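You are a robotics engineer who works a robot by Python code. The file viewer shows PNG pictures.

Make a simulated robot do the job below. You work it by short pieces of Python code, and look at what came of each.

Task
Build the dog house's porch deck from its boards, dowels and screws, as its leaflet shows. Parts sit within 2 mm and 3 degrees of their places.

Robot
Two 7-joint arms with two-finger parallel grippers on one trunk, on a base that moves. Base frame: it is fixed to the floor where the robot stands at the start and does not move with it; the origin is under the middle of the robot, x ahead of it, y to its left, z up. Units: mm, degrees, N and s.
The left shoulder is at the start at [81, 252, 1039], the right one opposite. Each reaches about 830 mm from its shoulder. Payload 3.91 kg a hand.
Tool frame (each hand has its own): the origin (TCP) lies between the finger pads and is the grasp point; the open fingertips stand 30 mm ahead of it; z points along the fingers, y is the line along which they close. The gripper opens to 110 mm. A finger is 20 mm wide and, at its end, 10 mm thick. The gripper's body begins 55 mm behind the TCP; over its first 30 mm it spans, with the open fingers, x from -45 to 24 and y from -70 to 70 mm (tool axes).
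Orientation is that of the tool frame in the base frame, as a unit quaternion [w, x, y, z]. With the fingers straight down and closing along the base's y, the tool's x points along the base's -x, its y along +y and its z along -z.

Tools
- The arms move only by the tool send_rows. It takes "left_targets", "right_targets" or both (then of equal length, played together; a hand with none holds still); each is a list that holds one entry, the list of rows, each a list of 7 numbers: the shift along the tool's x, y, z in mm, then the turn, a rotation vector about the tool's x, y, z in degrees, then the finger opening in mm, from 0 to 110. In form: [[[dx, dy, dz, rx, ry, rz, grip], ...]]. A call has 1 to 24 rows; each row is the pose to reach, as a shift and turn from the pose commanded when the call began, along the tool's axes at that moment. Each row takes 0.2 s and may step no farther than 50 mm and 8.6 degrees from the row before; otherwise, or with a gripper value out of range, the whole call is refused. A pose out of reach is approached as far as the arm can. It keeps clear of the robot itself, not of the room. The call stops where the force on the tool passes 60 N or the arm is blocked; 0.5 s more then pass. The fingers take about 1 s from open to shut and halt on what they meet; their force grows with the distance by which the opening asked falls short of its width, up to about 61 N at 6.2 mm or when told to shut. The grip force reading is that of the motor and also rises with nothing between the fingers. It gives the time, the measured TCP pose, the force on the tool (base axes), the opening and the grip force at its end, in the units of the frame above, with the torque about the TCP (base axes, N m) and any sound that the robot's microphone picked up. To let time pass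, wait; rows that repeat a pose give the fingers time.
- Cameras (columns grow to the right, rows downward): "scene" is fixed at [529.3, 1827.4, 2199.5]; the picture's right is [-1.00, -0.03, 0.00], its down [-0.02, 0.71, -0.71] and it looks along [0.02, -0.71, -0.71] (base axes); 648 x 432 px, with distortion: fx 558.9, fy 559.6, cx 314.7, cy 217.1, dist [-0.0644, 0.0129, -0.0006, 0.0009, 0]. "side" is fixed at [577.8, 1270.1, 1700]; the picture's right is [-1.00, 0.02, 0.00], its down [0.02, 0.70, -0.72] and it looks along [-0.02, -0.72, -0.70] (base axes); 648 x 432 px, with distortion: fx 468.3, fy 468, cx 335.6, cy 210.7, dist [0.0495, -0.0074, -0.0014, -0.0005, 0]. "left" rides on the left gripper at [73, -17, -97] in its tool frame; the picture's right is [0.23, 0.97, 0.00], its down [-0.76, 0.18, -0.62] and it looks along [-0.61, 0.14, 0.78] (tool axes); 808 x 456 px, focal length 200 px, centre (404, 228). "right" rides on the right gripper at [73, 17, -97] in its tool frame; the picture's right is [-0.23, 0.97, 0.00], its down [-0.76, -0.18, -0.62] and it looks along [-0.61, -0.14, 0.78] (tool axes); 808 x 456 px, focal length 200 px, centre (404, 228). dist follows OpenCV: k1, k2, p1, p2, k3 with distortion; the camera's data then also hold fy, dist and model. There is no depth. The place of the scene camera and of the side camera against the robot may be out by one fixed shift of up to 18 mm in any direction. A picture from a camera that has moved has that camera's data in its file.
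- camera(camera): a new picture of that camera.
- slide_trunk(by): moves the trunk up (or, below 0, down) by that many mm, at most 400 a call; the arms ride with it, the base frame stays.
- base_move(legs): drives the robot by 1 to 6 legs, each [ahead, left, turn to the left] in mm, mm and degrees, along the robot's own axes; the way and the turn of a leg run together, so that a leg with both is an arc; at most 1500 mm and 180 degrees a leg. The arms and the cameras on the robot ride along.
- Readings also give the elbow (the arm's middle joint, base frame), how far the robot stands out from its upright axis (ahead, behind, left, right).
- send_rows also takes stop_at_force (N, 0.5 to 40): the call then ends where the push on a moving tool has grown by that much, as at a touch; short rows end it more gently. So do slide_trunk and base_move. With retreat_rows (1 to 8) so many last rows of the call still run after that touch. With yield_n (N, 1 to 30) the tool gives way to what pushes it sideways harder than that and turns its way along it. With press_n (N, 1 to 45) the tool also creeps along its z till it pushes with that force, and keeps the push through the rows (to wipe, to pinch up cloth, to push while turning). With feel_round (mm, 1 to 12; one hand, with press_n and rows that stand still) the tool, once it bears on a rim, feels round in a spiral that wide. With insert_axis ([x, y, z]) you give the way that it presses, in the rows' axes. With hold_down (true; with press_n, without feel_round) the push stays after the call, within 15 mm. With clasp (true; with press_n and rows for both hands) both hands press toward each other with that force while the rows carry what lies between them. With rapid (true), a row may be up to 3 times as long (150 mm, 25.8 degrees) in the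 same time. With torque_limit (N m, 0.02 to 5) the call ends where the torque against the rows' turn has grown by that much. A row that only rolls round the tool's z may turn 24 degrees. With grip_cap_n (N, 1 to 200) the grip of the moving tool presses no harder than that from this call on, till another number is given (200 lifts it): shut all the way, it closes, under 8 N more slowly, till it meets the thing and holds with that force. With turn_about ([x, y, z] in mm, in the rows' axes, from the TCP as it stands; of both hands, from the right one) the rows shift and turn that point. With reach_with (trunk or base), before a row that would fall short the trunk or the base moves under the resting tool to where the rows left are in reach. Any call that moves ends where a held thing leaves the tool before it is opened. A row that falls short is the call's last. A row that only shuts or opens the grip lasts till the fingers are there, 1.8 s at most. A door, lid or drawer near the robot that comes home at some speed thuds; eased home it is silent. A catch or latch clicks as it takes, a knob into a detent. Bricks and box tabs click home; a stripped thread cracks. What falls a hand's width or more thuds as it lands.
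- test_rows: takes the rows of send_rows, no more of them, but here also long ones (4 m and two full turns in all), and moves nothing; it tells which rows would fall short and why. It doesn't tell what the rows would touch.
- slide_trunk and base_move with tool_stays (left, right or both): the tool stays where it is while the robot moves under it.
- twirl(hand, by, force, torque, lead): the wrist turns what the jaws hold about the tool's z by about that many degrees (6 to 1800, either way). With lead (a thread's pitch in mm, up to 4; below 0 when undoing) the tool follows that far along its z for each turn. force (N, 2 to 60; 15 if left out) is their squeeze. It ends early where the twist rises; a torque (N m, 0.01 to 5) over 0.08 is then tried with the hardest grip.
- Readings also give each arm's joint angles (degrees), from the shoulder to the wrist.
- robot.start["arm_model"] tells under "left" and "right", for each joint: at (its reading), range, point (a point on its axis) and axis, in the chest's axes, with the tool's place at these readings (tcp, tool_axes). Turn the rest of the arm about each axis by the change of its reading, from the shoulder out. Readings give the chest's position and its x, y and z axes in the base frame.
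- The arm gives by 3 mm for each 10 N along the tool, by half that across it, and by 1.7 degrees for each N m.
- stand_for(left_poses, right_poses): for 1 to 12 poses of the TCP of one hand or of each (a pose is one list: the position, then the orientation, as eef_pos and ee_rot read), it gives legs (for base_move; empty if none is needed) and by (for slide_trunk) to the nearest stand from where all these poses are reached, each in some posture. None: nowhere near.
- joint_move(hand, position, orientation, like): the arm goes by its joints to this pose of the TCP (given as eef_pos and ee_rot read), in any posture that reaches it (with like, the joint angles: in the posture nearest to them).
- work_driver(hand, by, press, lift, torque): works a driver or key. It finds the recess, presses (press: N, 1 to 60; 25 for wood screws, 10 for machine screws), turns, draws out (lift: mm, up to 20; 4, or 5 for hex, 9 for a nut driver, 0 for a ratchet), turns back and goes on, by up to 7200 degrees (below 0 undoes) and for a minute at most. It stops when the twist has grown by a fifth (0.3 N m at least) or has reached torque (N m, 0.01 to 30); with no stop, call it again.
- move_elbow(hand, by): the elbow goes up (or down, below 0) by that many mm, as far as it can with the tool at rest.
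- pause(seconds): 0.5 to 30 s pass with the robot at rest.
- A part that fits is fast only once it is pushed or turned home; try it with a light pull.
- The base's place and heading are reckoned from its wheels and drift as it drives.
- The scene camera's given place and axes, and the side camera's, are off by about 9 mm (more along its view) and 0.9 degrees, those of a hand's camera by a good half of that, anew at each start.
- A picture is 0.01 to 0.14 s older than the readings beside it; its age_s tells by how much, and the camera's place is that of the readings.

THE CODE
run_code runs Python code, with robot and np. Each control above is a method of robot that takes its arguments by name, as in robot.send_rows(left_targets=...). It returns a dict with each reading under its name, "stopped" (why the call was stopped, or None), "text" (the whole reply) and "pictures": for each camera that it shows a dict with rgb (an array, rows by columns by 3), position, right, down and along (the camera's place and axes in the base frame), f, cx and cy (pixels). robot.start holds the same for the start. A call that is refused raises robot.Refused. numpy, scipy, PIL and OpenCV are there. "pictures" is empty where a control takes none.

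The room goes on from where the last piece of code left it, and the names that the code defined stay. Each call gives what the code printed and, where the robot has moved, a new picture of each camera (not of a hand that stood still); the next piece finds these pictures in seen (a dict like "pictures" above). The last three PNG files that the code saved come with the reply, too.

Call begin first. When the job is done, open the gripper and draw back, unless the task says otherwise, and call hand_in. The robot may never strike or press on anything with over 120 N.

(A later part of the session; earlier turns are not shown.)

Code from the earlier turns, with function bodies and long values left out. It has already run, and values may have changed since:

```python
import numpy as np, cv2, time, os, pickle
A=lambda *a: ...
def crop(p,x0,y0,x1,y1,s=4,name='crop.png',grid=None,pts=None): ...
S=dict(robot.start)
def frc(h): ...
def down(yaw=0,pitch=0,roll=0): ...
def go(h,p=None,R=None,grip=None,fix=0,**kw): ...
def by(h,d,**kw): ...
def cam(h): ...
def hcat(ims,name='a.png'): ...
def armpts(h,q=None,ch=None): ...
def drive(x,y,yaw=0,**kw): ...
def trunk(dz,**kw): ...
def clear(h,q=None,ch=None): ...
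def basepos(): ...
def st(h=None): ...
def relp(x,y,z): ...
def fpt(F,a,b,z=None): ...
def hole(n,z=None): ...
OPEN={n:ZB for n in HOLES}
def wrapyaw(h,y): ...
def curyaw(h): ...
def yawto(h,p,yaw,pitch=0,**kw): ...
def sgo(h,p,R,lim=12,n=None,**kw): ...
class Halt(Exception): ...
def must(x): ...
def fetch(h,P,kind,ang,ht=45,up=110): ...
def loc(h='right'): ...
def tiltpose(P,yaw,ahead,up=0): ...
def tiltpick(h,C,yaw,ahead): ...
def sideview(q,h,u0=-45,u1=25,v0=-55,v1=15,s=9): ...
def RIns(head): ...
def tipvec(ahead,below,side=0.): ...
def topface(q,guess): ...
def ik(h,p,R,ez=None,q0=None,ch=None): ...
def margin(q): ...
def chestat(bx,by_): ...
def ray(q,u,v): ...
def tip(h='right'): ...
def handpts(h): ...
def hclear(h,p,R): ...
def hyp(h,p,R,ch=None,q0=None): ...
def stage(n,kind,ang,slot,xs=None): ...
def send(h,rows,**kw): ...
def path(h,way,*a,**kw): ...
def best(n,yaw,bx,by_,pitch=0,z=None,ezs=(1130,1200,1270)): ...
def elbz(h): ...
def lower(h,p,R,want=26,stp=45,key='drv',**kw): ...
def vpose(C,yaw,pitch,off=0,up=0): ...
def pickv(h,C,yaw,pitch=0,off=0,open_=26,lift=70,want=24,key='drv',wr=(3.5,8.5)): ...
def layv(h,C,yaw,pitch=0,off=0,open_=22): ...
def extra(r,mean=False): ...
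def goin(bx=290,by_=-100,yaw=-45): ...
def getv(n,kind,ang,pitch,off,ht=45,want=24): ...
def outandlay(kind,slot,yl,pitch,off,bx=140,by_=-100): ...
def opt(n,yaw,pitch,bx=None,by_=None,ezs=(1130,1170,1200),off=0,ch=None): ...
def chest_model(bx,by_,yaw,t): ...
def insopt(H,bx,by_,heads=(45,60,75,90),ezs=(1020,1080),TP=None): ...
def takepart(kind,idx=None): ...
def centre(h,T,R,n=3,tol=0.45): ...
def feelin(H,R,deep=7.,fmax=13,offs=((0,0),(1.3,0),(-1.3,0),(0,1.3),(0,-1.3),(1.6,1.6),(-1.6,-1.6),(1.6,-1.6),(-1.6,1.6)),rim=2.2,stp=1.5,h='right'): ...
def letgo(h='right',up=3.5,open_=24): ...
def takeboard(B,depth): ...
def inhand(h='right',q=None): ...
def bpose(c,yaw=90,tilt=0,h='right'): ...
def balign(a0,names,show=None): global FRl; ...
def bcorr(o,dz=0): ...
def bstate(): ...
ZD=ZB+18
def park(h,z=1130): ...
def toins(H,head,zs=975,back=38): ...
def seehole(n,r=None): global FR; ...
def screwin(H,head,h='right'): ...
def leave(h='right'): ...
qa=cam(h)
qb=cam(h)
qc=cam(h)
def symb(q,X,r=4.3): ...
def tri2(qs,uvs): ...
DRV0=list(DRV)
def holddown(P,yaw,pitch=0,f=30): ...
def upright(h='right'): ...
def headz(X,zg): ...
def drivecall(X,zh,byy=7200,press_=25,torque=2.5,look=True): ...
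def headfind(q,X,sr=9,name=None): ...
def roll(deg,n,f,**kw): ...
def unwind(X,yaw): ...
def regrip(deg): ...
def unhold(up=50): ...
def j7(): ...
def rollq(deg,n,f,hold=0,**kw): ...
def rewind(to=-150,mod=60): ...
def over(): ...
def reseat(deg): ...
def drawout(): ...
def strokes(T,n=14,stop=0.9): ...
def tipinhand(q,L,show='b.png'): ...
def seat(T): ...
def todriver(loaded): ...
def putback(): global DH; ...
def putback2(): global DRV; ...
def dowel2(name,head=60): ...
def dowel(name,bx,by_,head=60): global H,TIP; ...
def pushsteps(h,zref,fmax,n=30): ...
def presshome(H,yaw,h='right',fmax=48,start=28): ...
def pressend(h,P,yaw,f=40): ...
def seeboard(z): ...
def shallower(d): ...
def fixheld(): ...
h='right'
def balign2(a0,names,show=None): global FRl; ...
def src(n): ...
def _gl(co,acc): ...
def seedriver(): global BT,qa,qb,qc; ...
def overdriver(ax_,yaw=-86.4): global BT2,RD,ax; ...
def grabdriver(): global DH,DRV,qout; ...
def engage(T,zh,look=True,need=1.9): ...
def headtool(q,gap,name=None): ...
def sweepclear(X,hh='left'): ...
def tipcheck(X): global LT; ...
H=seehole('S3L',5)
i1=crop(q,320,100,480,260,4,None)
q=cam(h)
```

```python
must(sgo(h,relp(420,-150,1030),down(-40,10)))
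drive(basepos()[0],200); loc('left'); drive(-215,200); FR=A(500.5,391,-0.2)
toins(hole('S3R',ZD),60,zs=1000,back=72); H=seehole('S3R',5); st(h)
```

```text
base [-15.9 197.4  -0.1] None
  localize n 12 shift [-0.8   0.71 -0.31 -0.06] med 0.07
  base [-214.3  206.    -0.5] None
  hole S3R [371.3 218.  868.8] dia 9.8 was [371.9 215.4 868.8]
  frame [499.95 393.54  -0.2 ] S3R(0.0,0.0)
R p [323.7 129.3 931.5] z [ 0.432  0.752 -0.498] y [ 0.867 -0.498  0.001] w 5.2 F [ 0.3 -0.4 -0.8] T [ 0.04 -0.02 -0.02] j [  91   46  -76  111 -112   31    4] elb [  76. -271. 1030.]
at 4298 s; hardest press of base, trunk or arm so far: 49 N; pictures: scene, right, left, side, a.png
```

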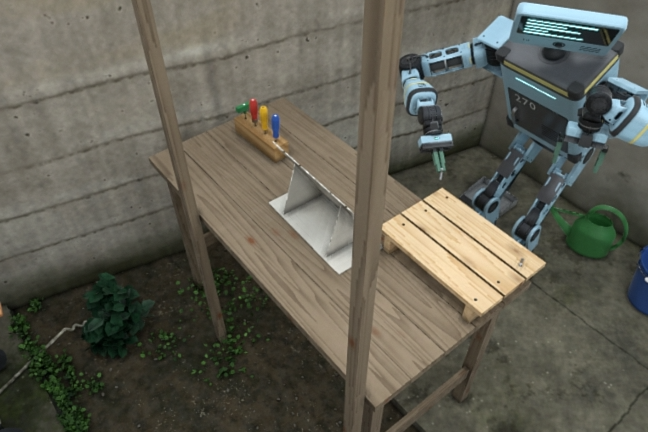

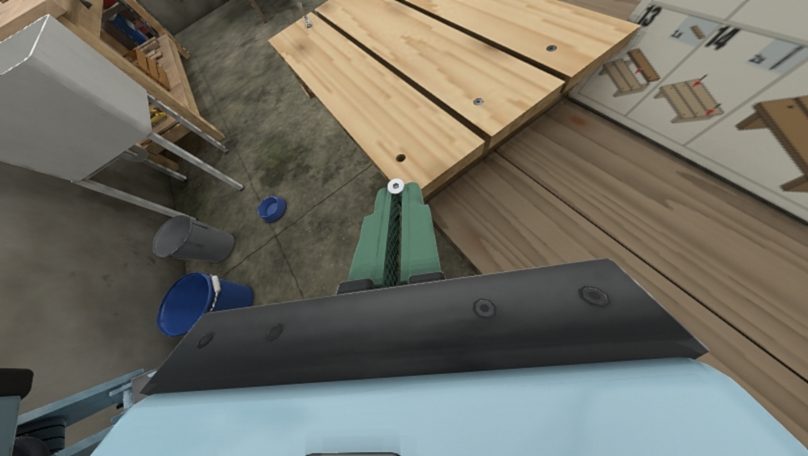

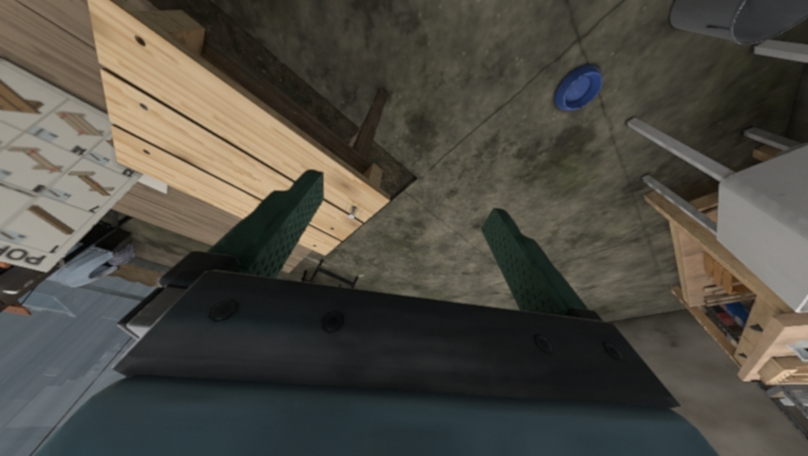

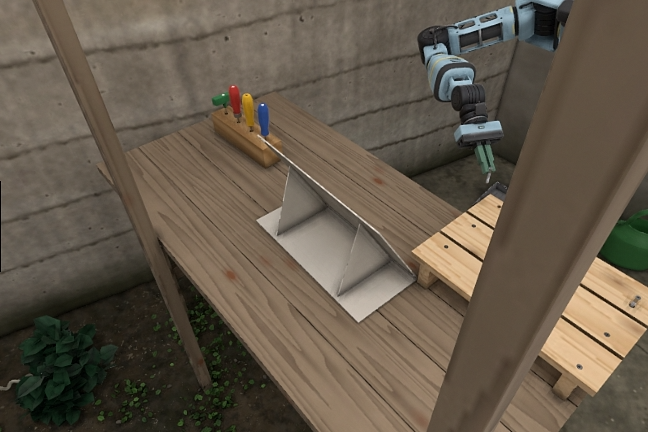

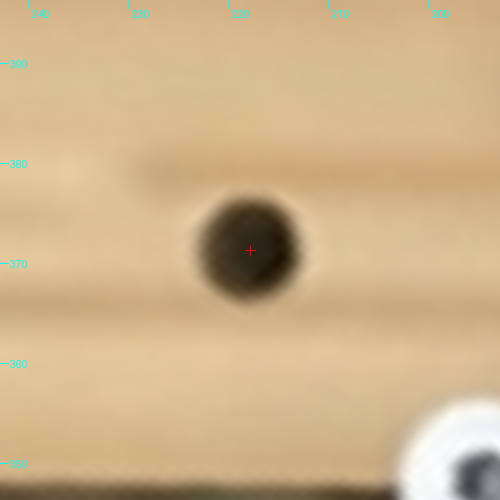

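```python
dep=screwin(H,60); must(dep>20.3)
letgo(up=3); OPEN.pop('S3R'); q=cam(h); crop(q,320,100,480,260,4,'b.png'); leave()
DRV=list(DRV0); todriver(False); seedriver()
```

```text
off by [-1.4 -2.4  2.1] 0.4
   (0.4,2.5) d-1.3 F-1,-0,-0 ; (-0.0,-0.6) d1.4 F1,-0,1 ; (0.4,-0.4) d3.0 F-0,-0,-1 ; (-0.9,-0.4) d5.5 F-0,-1,0 ; (-0.0,-0.3) d7.0 F-0,1,3 ; (-0.0,-0.3) d7.1 F0,2,3 ; (-0.1,0.3) d10.9 F-2,2,0 ; (0.3,0.7) d11.7 F-0,1,0 ; (0.1,-0.6) d14.2 F0,1,-1 ; (-0.9,-0.2) d15.3 F-0,-0,1 ; (-2.2,0.3) d18.2 F0,2,1 ; (0.4,-0.2) d19.7 F0,1,1 ; (-0.9,0.3) d20.6 F0,1,2 ; (-0.9,0.2) d20.9 F-0,-0,7
  base [149.2 -27.9  -0.2] None
  localize n 64 shift [-0.21 -3.34 -0.1   0.72] med 0.06
{'wall': 214, 'leaf': 83, 'drv': 67, 'post': 328, 'tab': 234}
{'wall': 96, 'leaf': 214, 'drv': 63, 'post': 444, 'tab': 230}
at 4340 s; hardest press of base, trunk or arm so far: 49 N; pictures: scene, right, left, side, b.png, a.png
```

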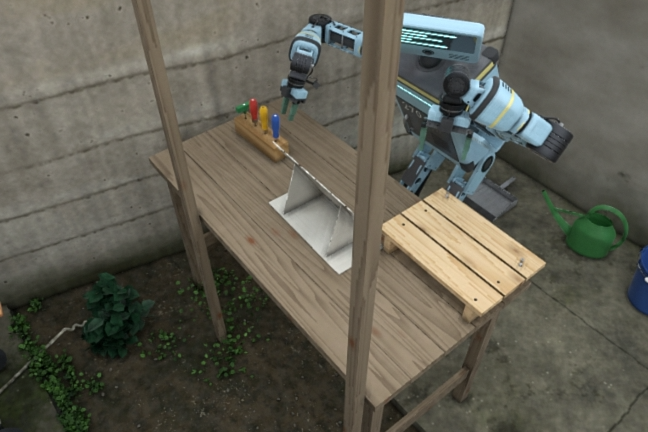

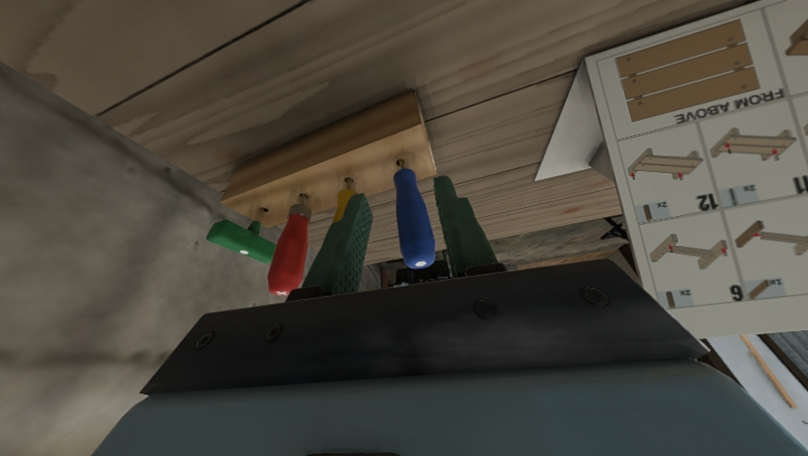

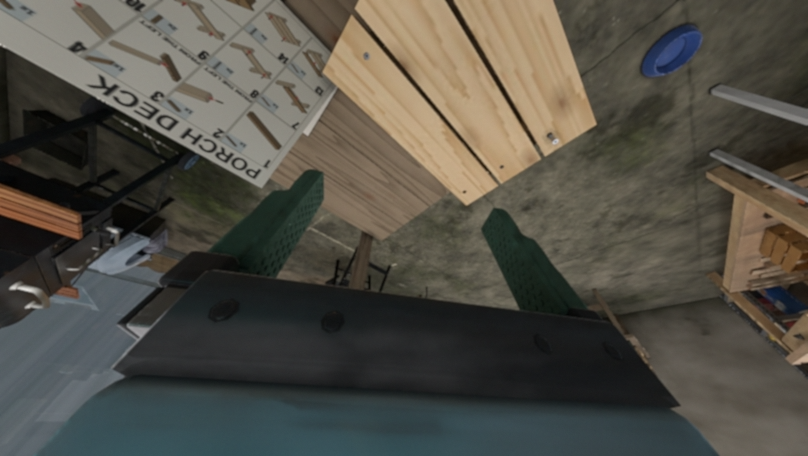

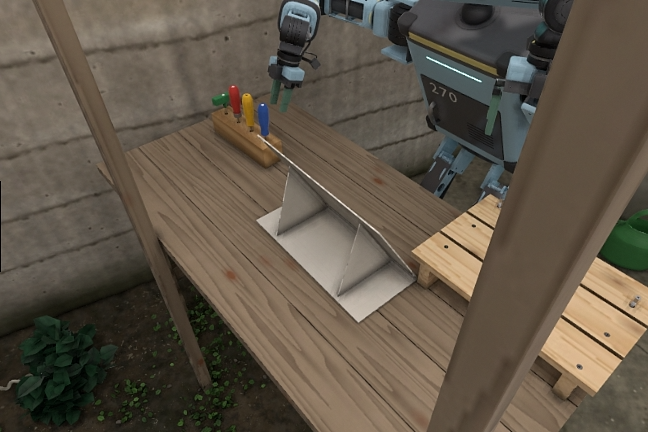

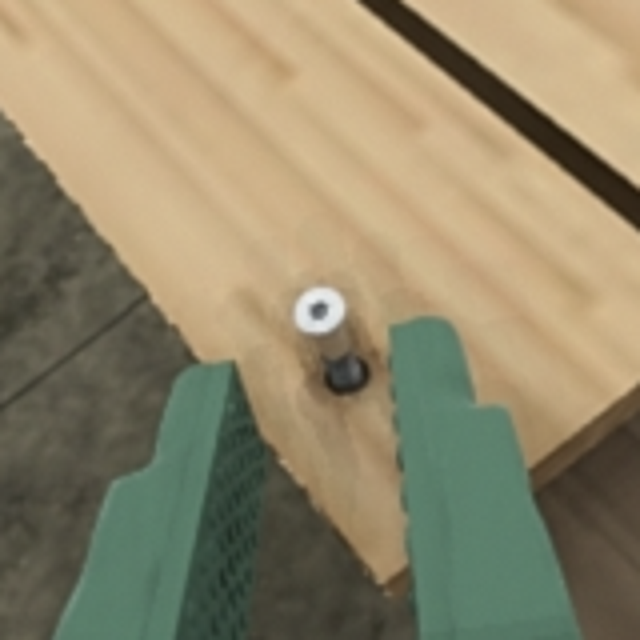

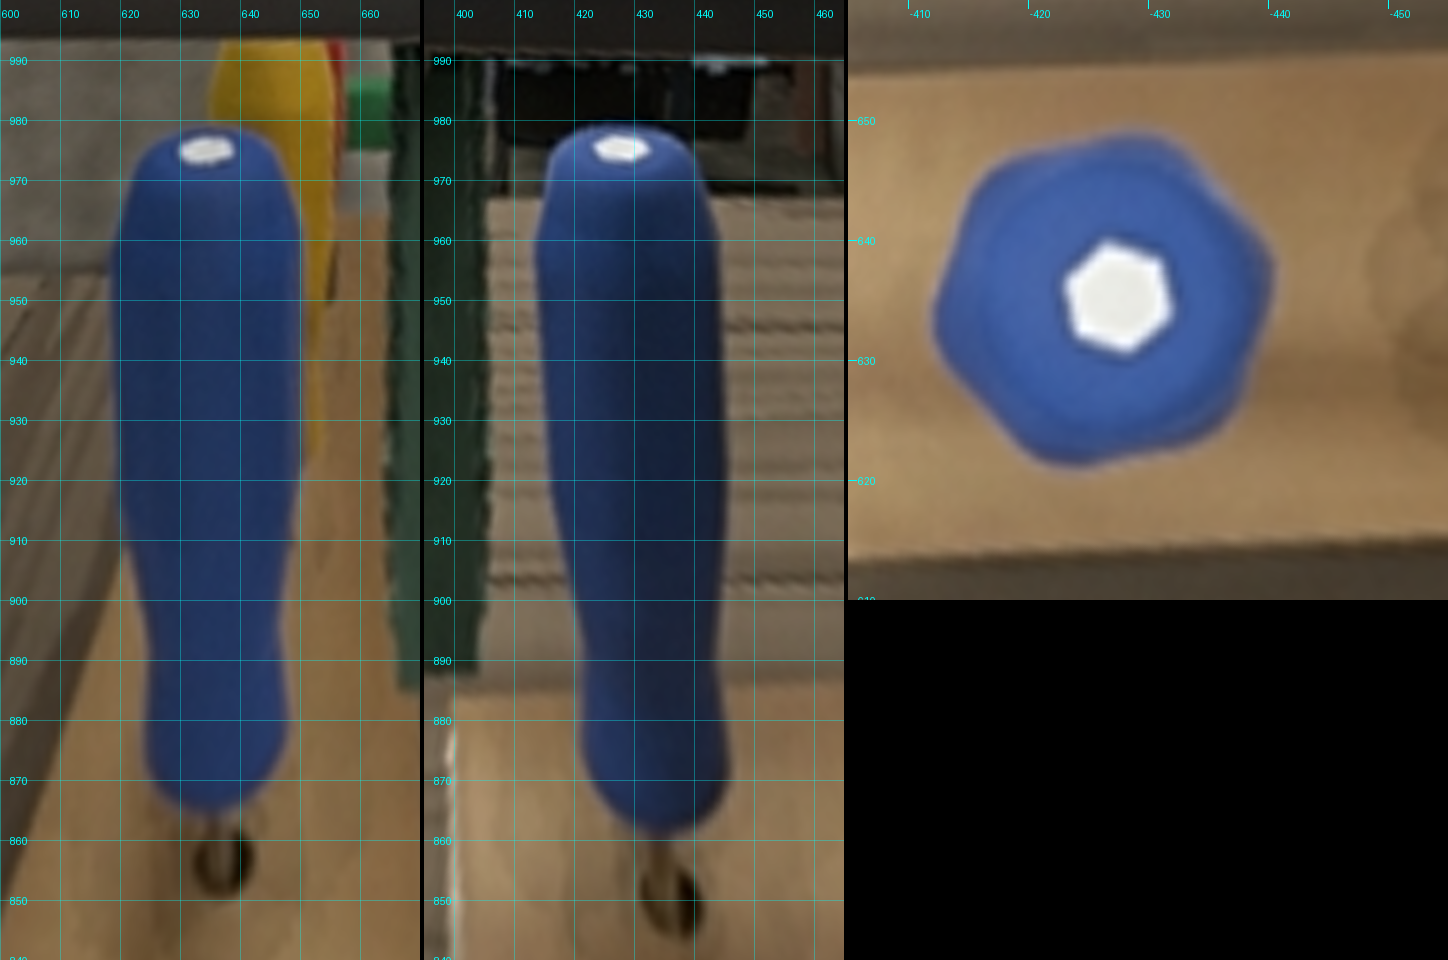

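```python
BT=tri2([qa,qb,qc],[symb(q,A(634.8,-427.5,977)) for q in(qa,qb,qc)])
overdriver([1.6,-5.7,-97],-81)
must(np.abs(frc(h)).max()<2.5)
grabdriver()
```

```text
tri [ 635.  -427.6  976.3] [np.float64(0.3), np.float64(0.3), np.float64(0.2)]
[ 0.02 -0.06 -1.  ] [ 0.02 -0.06 -1.  ]
top now [ 635.4 -427.1  976.3]
[ 0.4  -0.72  0.7 ]
  touch: force [ 636.4 -431.9  920.5] [-0.3  0.3 -0.1]
behind 56.0
lat [-0.3  1.1 -0.1]
26.5 61.3 [ 0.25 -1.   -0.6 ] [-0.05 -0.01 -0.03]
[ 635.4 -429.2  941.5] [ 0.1  1.8 -1. ] None
[ 635.2 -428.   961.3] [ 0.7 -1.  -0.5] None
[ 634.5 -426.8  981. ] [ 1.2  1.1 -0.3] None
[ 634.3 -425.  1001.4] [ 0.4  0.1 -0.8] None
[ 633.8 -423.7 1021.8] [-0.1 -0.9 -0.2] None
block hole [ 637.8 -435.4  852. ] 9.948888
at 4361 s; hardest press of base, trunk or arm so far: 49 N; pictures: scene, right, side, a.png
```

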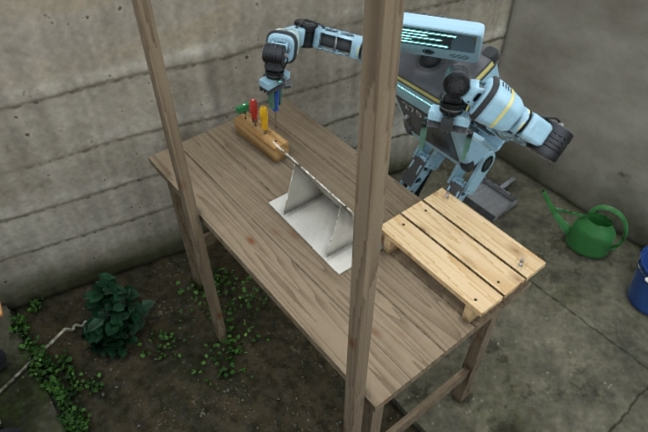

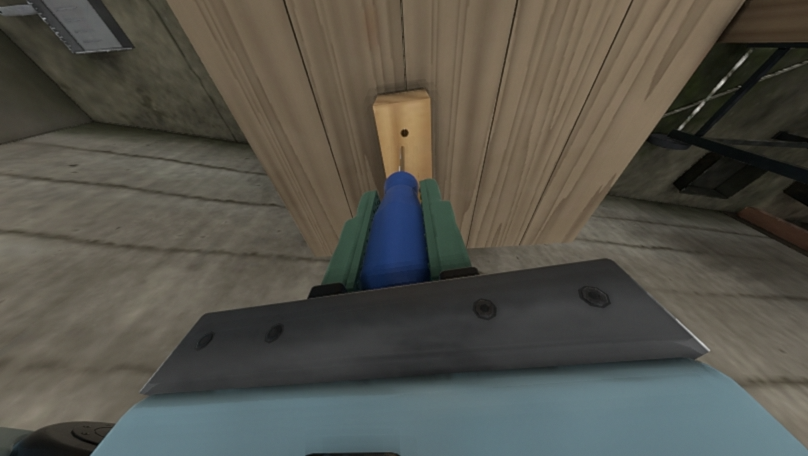

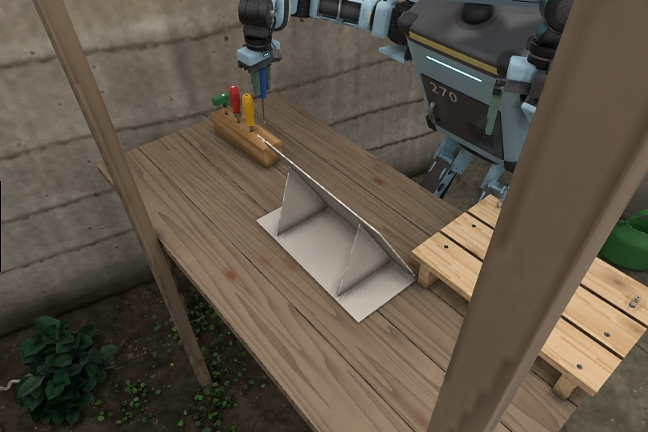

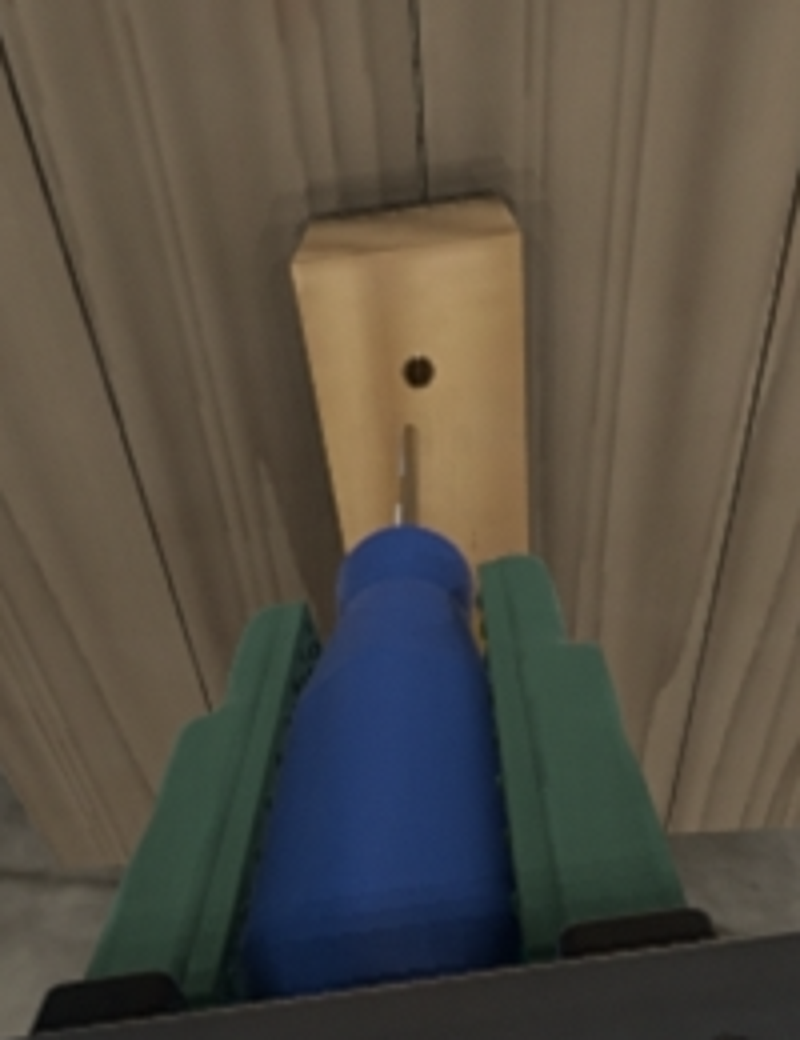

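```python
must(sgo(h,[540,-330,1120],down(-90,0)))
must(sgo(h,relp(400,-230,1130),down(-90,0)))
trunk(70)
drive(basepos()[0],20); drive(-45,20); loc('left'); drive(-45,515)
FR=A(500.5,391,-0.2); DT=A(0.3,0,134.6); TIP=DT
Rv=down(-90); must(sgo(h,[470,330,ZD+215],Rv,fix=1)); loc('right')
tipcheck(fpt(FR,-10,-50)); st()
Rh=down(100,-25); ph=fpt(FR,100,176,ZD)-Rh@A(-10,0,30); print(hyp('left',ph,Rh))
```

```text
chest [ 172.  -31. 1217.] bow 17.9 None
  base [150.5  21.4  -0.1] None
  base [-42.   18.6  -0.6] None
  localize n 101 shift [ 0.11  1.5  -0.1   0.74] med 0.08
  base [-39.6 507.    0.6] None
  localize: too few 6
  touch: force [ 493.1  343.4 1003.6] [-0.1  0.7  0.1]
tip length 135.1 135.1
L p [ 349.1  838.9 1300.2] z [ 0.15   0.089 -0.985] y [-0.512  0.859 -0.   ] w 110.1 F [0.8 0.  0.5] T [0.01 0.01 0.01] j [146  58 -87 106 -69 115 -98] elb [ 147. 1028. 1338.]
R p [ 490.8  345.5 1069.2] z [-0.004  0.005 -1.   ] y [ 1.    -0.    -0.004] w 26.5 F [-0.2 -0.2 -0.1] T [ 0.01 -0.01  0.02] j [110  33 -85  88 -88  96 -33] elb [ 296.  108. 1223.]
{'err': np.float64(0.0), 'marg': 32, 'hand': {'leaf': 350, 'drv': 1003}, 'arm': ('leaf', 348), 'j': [96, 9, -94, 42, -73, 61, -54]}
at 4382 s; hardest press of base, trunk or arm so far: 49 N; pictures: scene, right, left, side, c.png
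```

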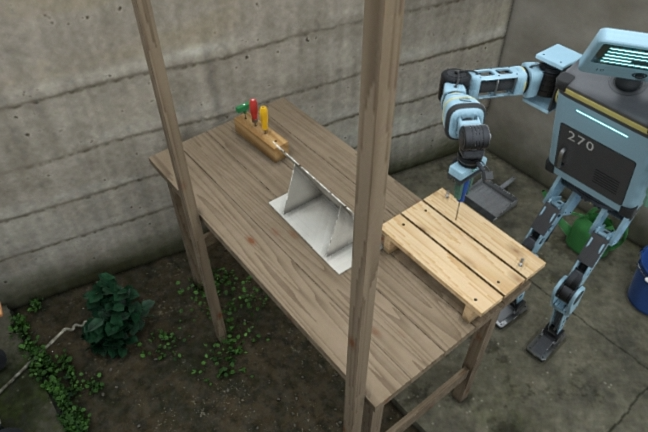

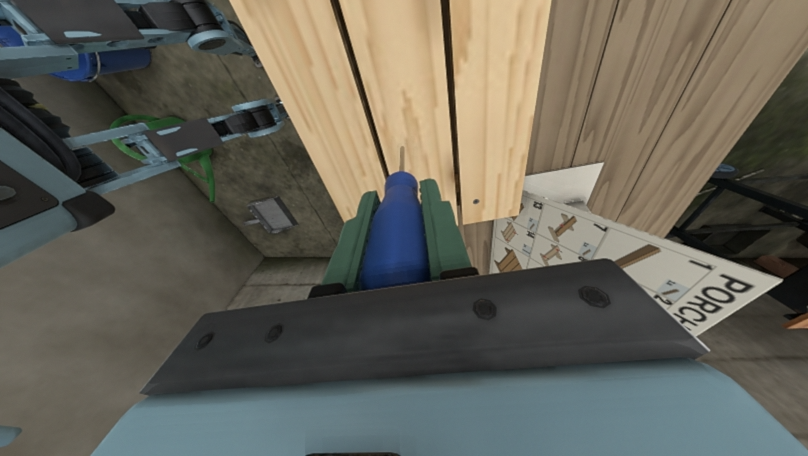

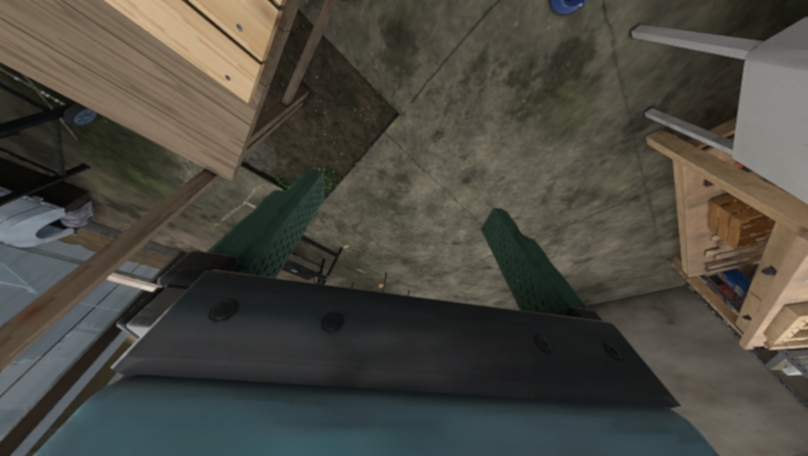

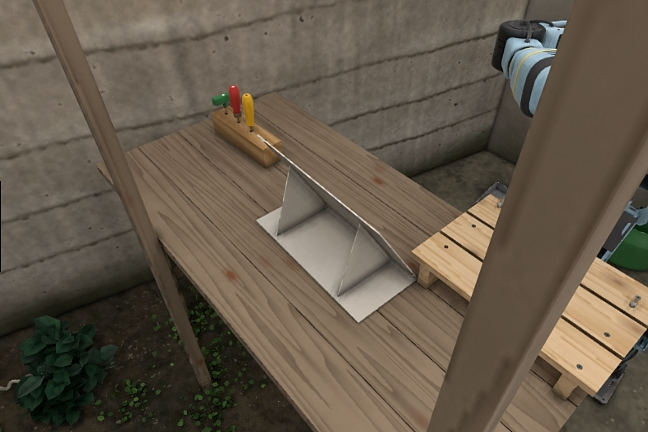

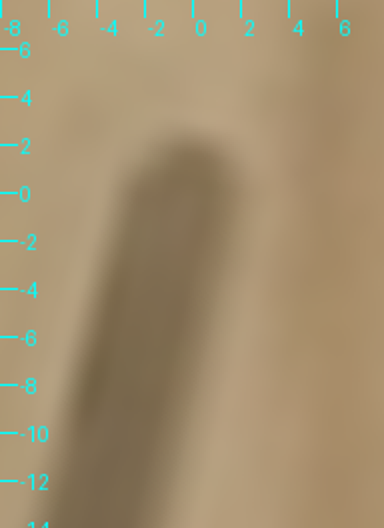

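```python
DT=A(0.4,-0.3,135.1); TIP=DT; HO=A(0.8,-0.2)
must(sgo('left',[400,800,1200],down(50,0))); must(sgo('left',[480,680,1060],down(70,0))); must(sgo('left',[520,620,1000],down(85,0),fix=1)); ql=cam('left')
X=fpt(FR,24,176,ZD); P,P2,_=headfind(ql,X,sr=12); FR=FR+A(*(P-X)[:2],0); print(FR)
Rh=down(100,-35); print(hyp('left',fpt(FR,95,176,ZD)-Rh@A(-10,0,30),Rh))
must(sgo('left',[570,610,970],Rh))
holddown(fpt(FR,95,176,ZD),100,-35); st('left')
print(armpts('left') if len(armpts('left'))<8 else np.asarray(armpts('left'),dtype=object).shape)
HS=hole('S3R',ZD+28); must(sgo(h,HS+[0,0,36]-Rv@DT,Rv,fix=1,hold=3)); q=cam(h); P,P2,img=headfind(q,HS,name='a.png'); st(h)
```

```text
head ring [529.4 567.9 868.8] recess [529.7 567.9 868.8] score 0.95
[504.8 392.   -0.2]
{'err': np.float64(0.0), 'marg': 37, 'hand': {'leaf': 377, 'drv': 1030}, 'arm': ('leaf', 375), 'j': [93, 15, -91, 47, -67, 56, -60]}
  touch: force [599.4 575.7 897.9] [ 0.6 -0.2  1. ]
  hold  [-5.   2.9 31.1] [599.3 576.2 897.4]
L p [599.3 576.2 897.4] z [ 0.108 -0.579 -0.808] y [-0.985 -0.173 -0.008] w 0.0 F [-5.   2.9 31.1] T [-0.22  0.09 -0.03] j [ 93  14 -90  46 -66  55 -62] elb [ 315.  820. 1121.]
(19, 2)
  head ring [374.7 215.3 896.8] recess [374.8 215.4 896.8] score 0.92
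R p [ 376.5  217.2 1068. ] z [ 0.002 -0.002 -1.   ] y [ 1.    -0.     0.002] w 26.5 F [ 0.6  0.3 -1.3] T [ 0.03 -0.   -0.01] j [108  62 -82 118 -86  97 -33] elb [ 190.  -21. 1217.]
at 4402 s; hardest press of base, trunk or arm so far: 49 N; pictures: scene, right, left, side, a.png
```

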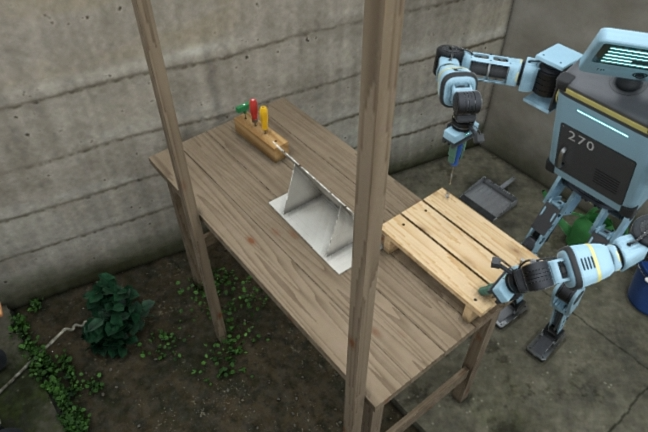

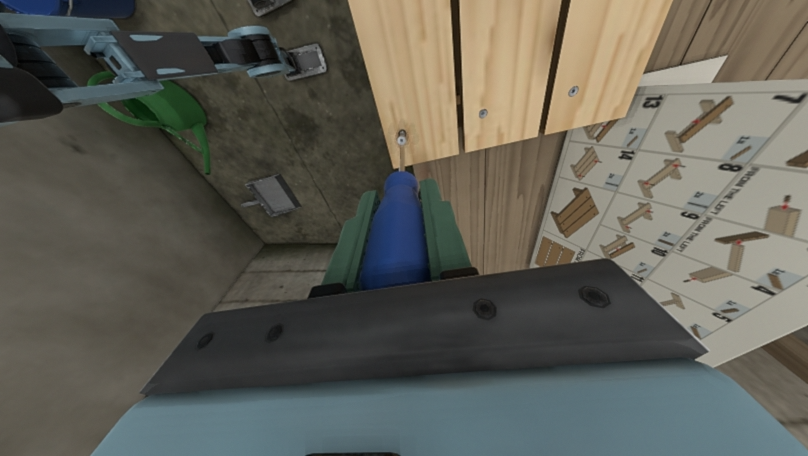

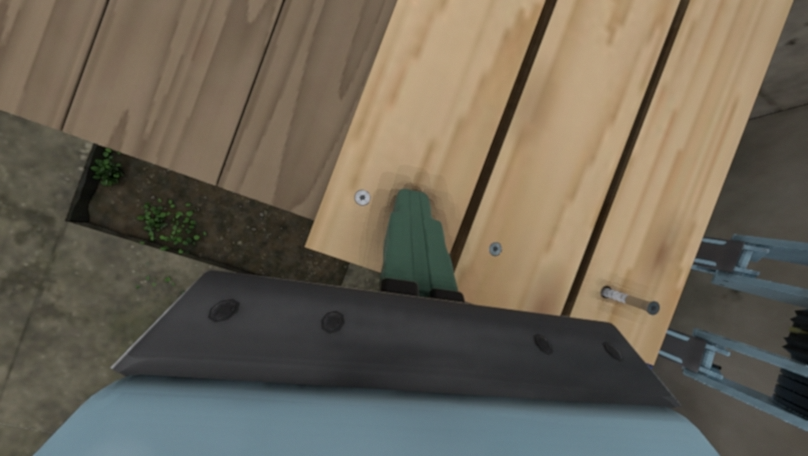

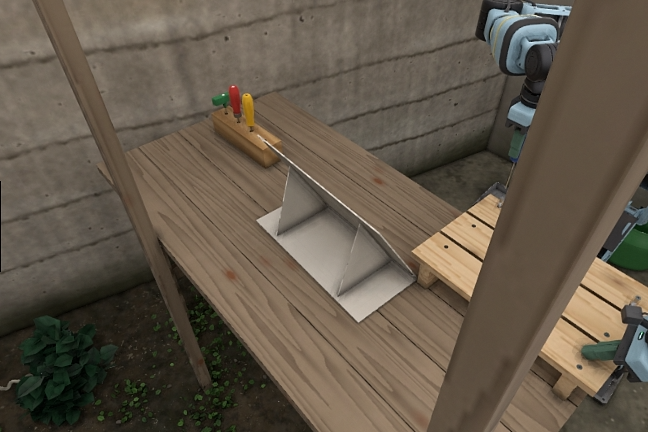

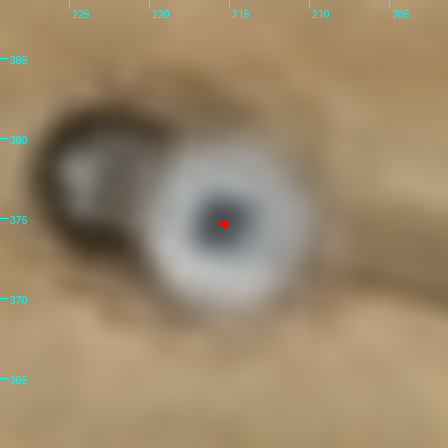

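```python
rewind(-150,0); zh=ZD-0.3+28.2
T=engage((P+P2)/2,zh,'far'); T=strokes(T,6,stop=1.4)
```

```text
head ring [375.9 216.2 896.7] recess [376.2 216.3 896.7] score 0.95
  engaged [1.0 0.6 s6.2] [0.7 0.5 s6.1] [0.2 0.1 s6.1] try0 2.1 off [-1.4 -1.1]
  stroke 0 25.6/0.14 24.8/0.21 23.8/0.26 w 26.5 F [-0. -0. 20.] L [-2.  3. 29.] 06:41
  engaged [0.2 1.0 s5.7] [-0.6 0.2 s5.9] try0 2.4 off [0.8 0.8]
  stroke 1 23.6/0.15 21.6/0.34 22.0/0.22 w 26.5 F [-2. -1. 18.] L [ 1.  1. 28.] 06:42
  engaged [-0.1 1.5 s6.2] [0.5 0.8 s6.1] [1.3 0.7 s6.5] [0.1 -0.2 s6.0] try0 3.1 off [ 0.7 -0.4]
  stroke 2 20.0/0.35 19.8/0.41 19.5/0.40 w 26.5 F [-2. -1. 19.] L [ 2.  0. 29.] 06:43
  engaged [0.1 0.7 s6.2] [0.5 0.1 s6.5] try0 4.5 off [0.1 0.3]
  stroke 3 18.3/0.43 16.9/0.48 16.4/0.44 w 26.5 F [-3. -0. 19.] L [ 2. -0. 30.] 06:44
  engaged [-0.9 0.4 s6.4] [-0.1 0.6 s6.4] try0 2.4 off [0.  0.7]
  stroke 4 16.1/0.52 13.3/0.38 12.9/0.55 w 26.5 F [-4.  1. 20.] L [ 4. -1. 29.] 06:46
  engaged [0.0 0.7 s6.7] [0.0 0.7 s6.6] [-0.5 0.3 s6.4] try0 2.9 off [-1.  -0.1]
  stroke 5 13.4/0.59 11.3/0.61 11.0/0.53 w 26.5 F [-3. -1. 20.] L [ 3.  0. 29.] 06:47
  engaged [-0.8 0.7 s6.6] [-0.8 -0.1 s6.7] [0.1 0.5 s6.6] try0 2.8 off [-0.2 -0.5]
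at 4499 s; hardest press of base, trunk or arm so far: 49 N; pictures: scene, right, side, a.png
```

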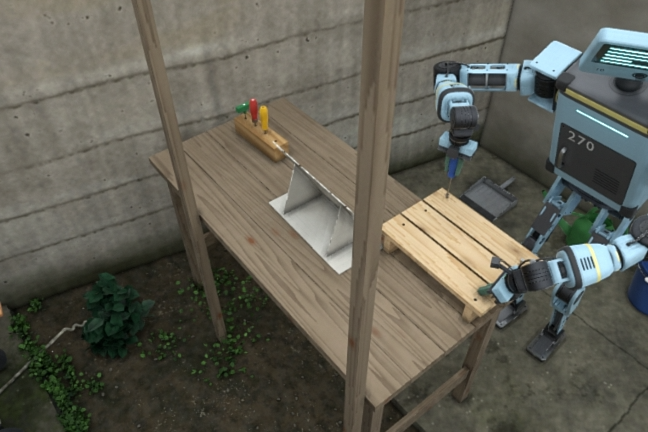

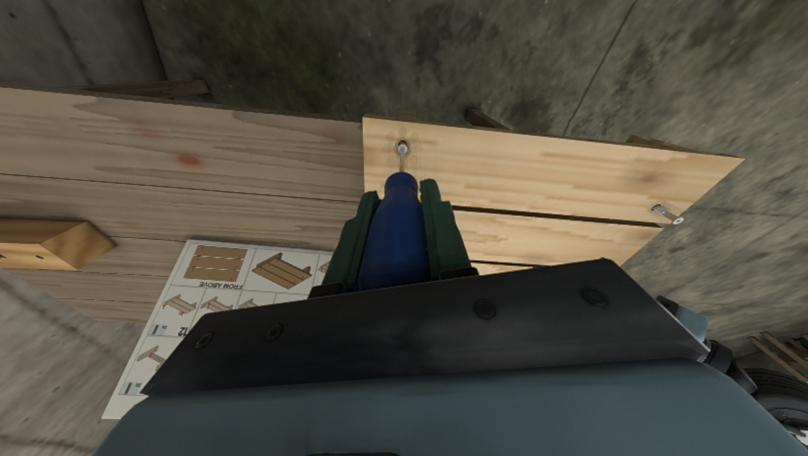

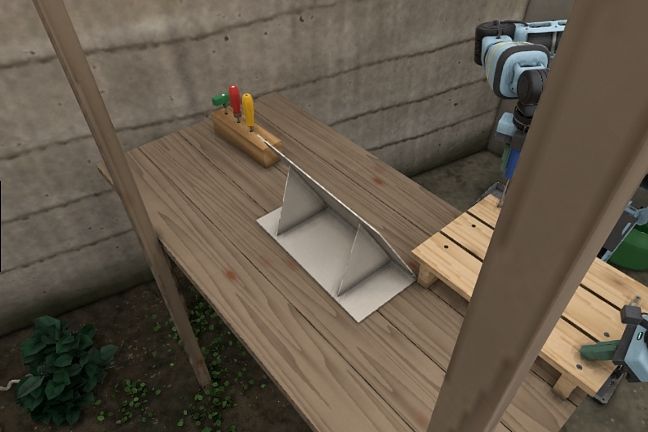

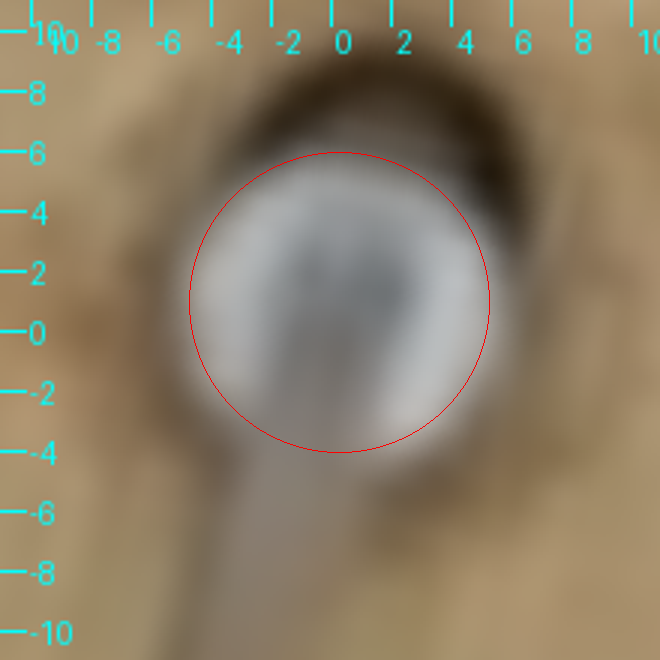

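```python
T=strokes(T,8,stop=1.4); T=seat(T)
R=upright(); go(h,A(T[0],T[1],ZD+40)-R@DT,R,fix=1,quiet=True,hold=2); q=cam(h); P,P2,img=headfind(q,A(T[0],T[1],ZD),name='a.png')
```

```text
stroke 0 11.4/0.69 9.3/0.74 8.8/0.69 w 26.5 F [-3.  0. 19.] L [ 1. -0. 30.] 06:49
  engaged [-1.6 -0.9 s6.4] [0.1 0.2 s6.6] try0 2.7 off [0.7 0.3]
  stroke 1 6.8/0.63 6.4/0.82 5.6/0.80 w 26.5 F [-3. -1. 21.] L [ 3.  0. 30.] 06:50
  engaged [-1.3 -0.5 s6.3] [-0.8 -1.3 s6.5] [-0.4 -0.7 s6.3] [1.2 1.8 s6.6] try0 -0.9 -0.9/0.04 -0.9/0.02 -1.3/0.00 [-1.9 0.0 s6.5] [-2.0 -0.1 s6.3] [-1.0 0.0 s6.4] [-0.7 0.1 s6.7] try1 1.8 1.3/0.82 pushed 1.6 off [ 0.1 -0.1]
  stroke 2 4.6/0.78 3.3/0.87 2.9/0.90 w 26.8 F [-5. -1. 18.] L [ 1. -0. 30.] 06:53
  engaged [-0.2 0.4 s6.4] try0 3.3 off [ 0.9 -0.7]
  stroke 3 1.9/0.94 1.2/0.84 0.7/0.93 w 26.4 F [-2. -0. 18.] L [ 1.  1. 30.] 06:55
  engaged [-1.5 0.7 s5.5] [0.1 0.4 s6.2] try0 3.2 off [1.3 0.3]
  stroke 4 -1.1/0.98 -1.7/0.92 w 26.7 F [-3.  0. 20.] L [ 3. -2. 30.] 06:56
  engaged [0.7 0.0 s6.4] [-0.4 0.7 s6.1] [-0.5 0.1 s6.2] try0 4.0 off [-0.1 -0.4]
  engaged [0.3 1.6 s4.4] [0.1 0.4 s4.6] try0 3.0 off [-0.4  1.2]
  seat 0.0/0.17 -1.3/0.98 -1.1/0.95 -1.5/1.05 -1.6/1.01 -1.3/0.71 -0.9/1.03 -0.4/0.66 -0.4/1.04 -1.6/1.01 -1.5/1.03 -1.5/1.02 -1.6/1.07 -1.7/1.04 -1.8/1.10 -1.8/1.07 -2.1/1.04 -1.5/1.02 -1.7/1.07 -1.7/0.99 -1.7/0.97 +3:1.03 w27.3 -2.1/1.01 +3:1.04 w27.3 -2.5/1.07 +3:0.93 w27.4 -2.1/1.07 +3:1.05 w27.3 -2.6/1.07 +3:0.89 w27.4 -2.5/1.06 +3:1.03 w27.3 -4.2/1.06 +3:1.09 w27.6 -2.3/0.99 +3:1.06 w27.9 -2.7/1.03 +3:1.11 w28.0 -2.8/0.23 +3:0.72 w28.5 -3.9/0.91 +3:0.38 w29.7 -2.6/0.63 +3:0.46 w30.0 -2.7/1.06 +3:0.28 w30.4 -3.2/0.85 +3:-0.01 w29.8 -3.5/0.38 +3:0.03 w27.7 -2.4/0.26 -2.4/0.97 -4.6/0.12 -4.7/1.09 -3.2/1.19 -3.3/1.67 +3:1.76 w26.9
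  seated, tip -4.5 w 26.2
  head ring [375.2 216.9 868.8] recess [375.  217.6 868.8] score 0.64
at 4655 s; hardest press of base, trunk or arm so far: 49 N; pictures: scene, right, side, a.png
```

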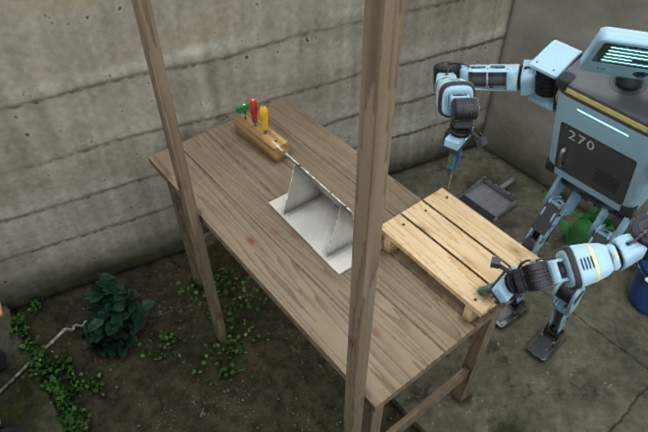

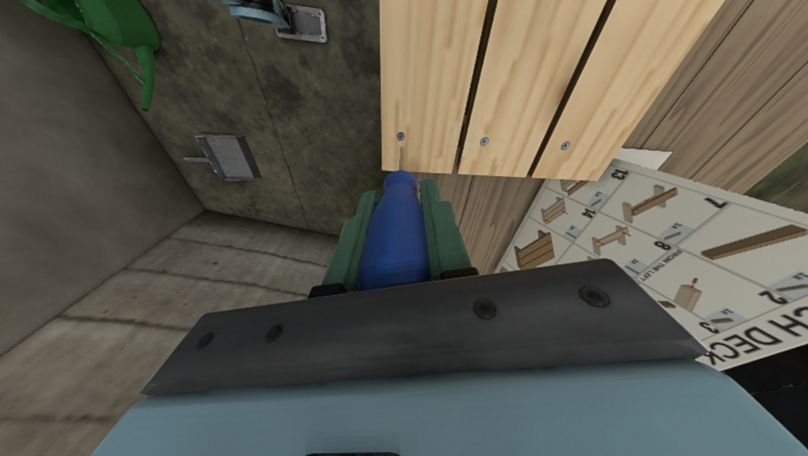

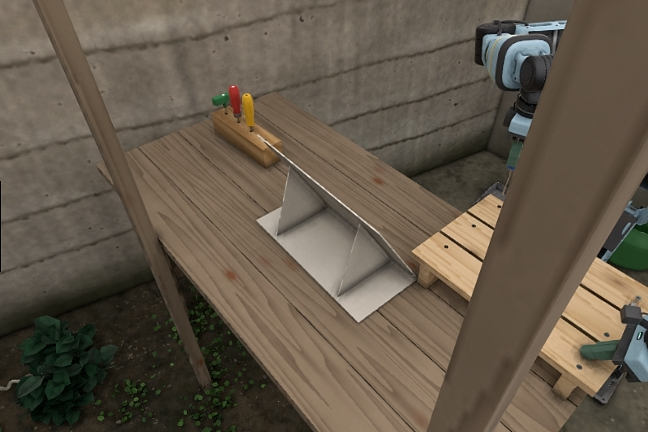

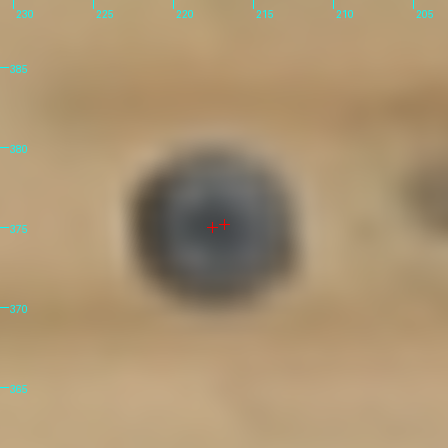

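```python
SLIP=60
by(h,[0,0,30],quiet=True); R=unwind(fpt(FR,-20,-60,ZD+70),-60); tipcheck(fpt(FR,0,-40)); print(S['right_width'])
X=hole('S3L',ZD); print('sweep',sweepclear(X))
for p_,r_ in armpts('left'): print(np.round(p_),r_,round(np.hypot(*(A(p_)[:2]-X[:2]))-r_),end=' | ')
```

```text
touch: force [ 504.8  353.4 1003.4] [ 0.8 -0.1  0. ]
tip length 134.9 134.9
26.2
sweep [np.float64(46.0), np.float64(51.0), np.float64(60.0)]
[  -8.  761. 1210.] 62 412 | [  45.  770. 1196.] 62 368 | [  98.  780. 1181.] 62 328 | [ 151.  789. 1167.] 62 290 | [ 204.  799. 1152.] 62 258 | [ 257.  809. 1138.] 62 231 | [ 310.  818. 1123.] 62 213 | [ 310.  818. 1123.] 70 205 | [ 349.  799. 1113.] 70 173 | [ 387.  780. 1103.] 70 146 | [ 425.  761. 1092.] 70 123 | [ 464.  743. 1082.] 70 109 | [ 502.  724. 1071.] 70 103 | [ 541.  705. 1061.] 70 109 | [ 579.  686. 1050.] 70 124 | [ 584.  663. 1018.] 55 129 | [555. 627. 959.] 42 100 | [624. 639. 960.] 42 169 | [ 616.  577. 1019.] 30 161 |
at 4663 s; hardest press of base, trunk or arm so far: 49 N; pictures: scene, right, side, c.png
```

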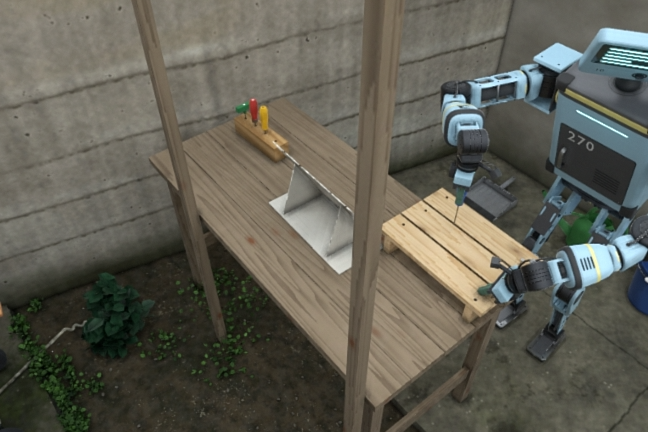

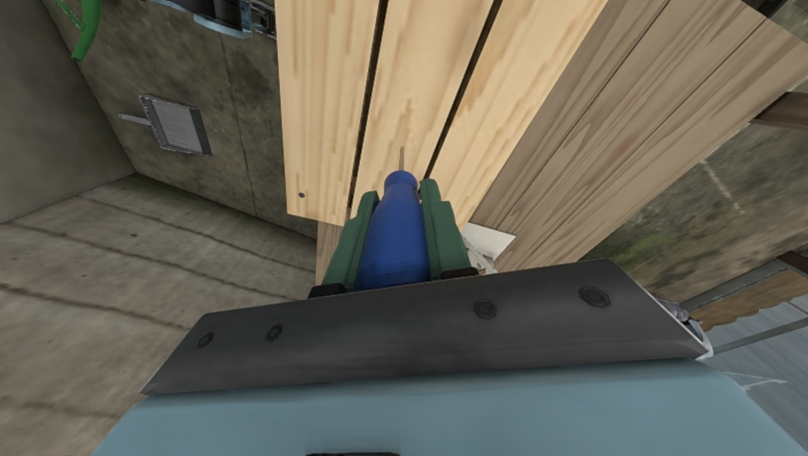

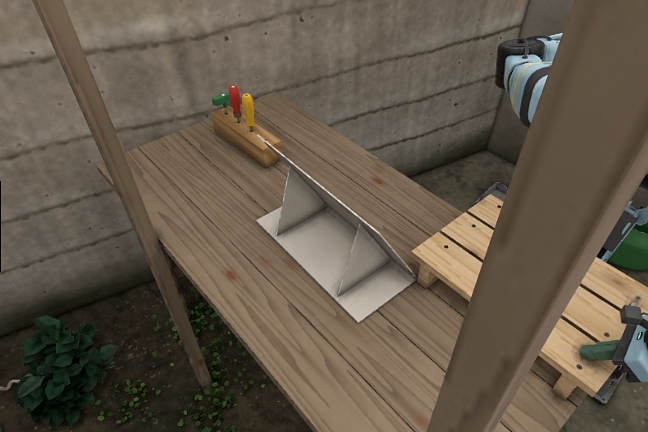

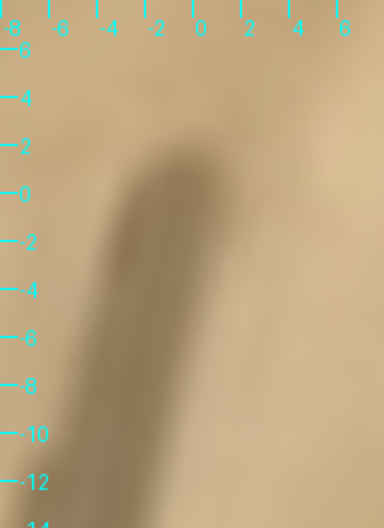

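```python
DT=A(-0.3,-0.8,134.9); TIP=DT; HO=A(0.1,-0.6)
Rh=down(92,-50); print(hyp('left',fpt(FR,100,176,ZD)-Rh@A(-10,0,30),Rh))
unhold(); holddown(fpt(FR,100,176,ZD),92,-50); st('left')
X=hole('S3L',ZD); print('sweep',sweepclear(X))
for p_,r_ in armpts('left')[7:]: print(np.round(p_),r_,round(np.hypot(*(A(p_)[:2]-X[:2]))-r_),end=' | ')
```

```text
{'err': np.float64(0.0), 'marg': 23, 'hand': {'leaf': 409, 'drv': 1071}, 'arm': ('post', 362), 'j': [88, 8, -78, 25, -54, 67, -90]}
  touch: force [605.5 584.5 895.5] [0.6 0.  1.6]
  hold  [-0.4  0.  31.7] [607.8 584.2 894.1]
L p [607.8 584.2 894.1] z [ 0.031 -0.784 -0.62 ] y [-0.999 -0.03  -0.012] w 0.0 F [-0.4  0.  31.7] T [-0.51 -0.01  0.02] j [ 88   6 -76  19 -54  69 -94] elb [ 312.  767. 1102.]
sweep [np.float64(84.0), np.float64(92.0), np.float64(102.0)]
[ 308.  769. 1102.] 70 162 | [ 350.  764. 1089.] 70 140 | [ 392.  759. 1076.] 70 123 | [ 434.  754. 1063.] 70 115 | [ 476.  748. 1050.] 70 117 | [ 518.  743. 1038.] 70 128 | [ 560.  738. 1025.] 70 147 | [ 602.  733. 1012.] 70 171 | [603. 702. 987.] 55 167 | [570. 656. 939.] 42 127 | [640. 658. 940.] 42 190 | [ 622.  616. 1012.] 30 172 |
at 4673 s; hardest press of base, trunk or arm so far: 49 N; pictures: scene, left, side
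```

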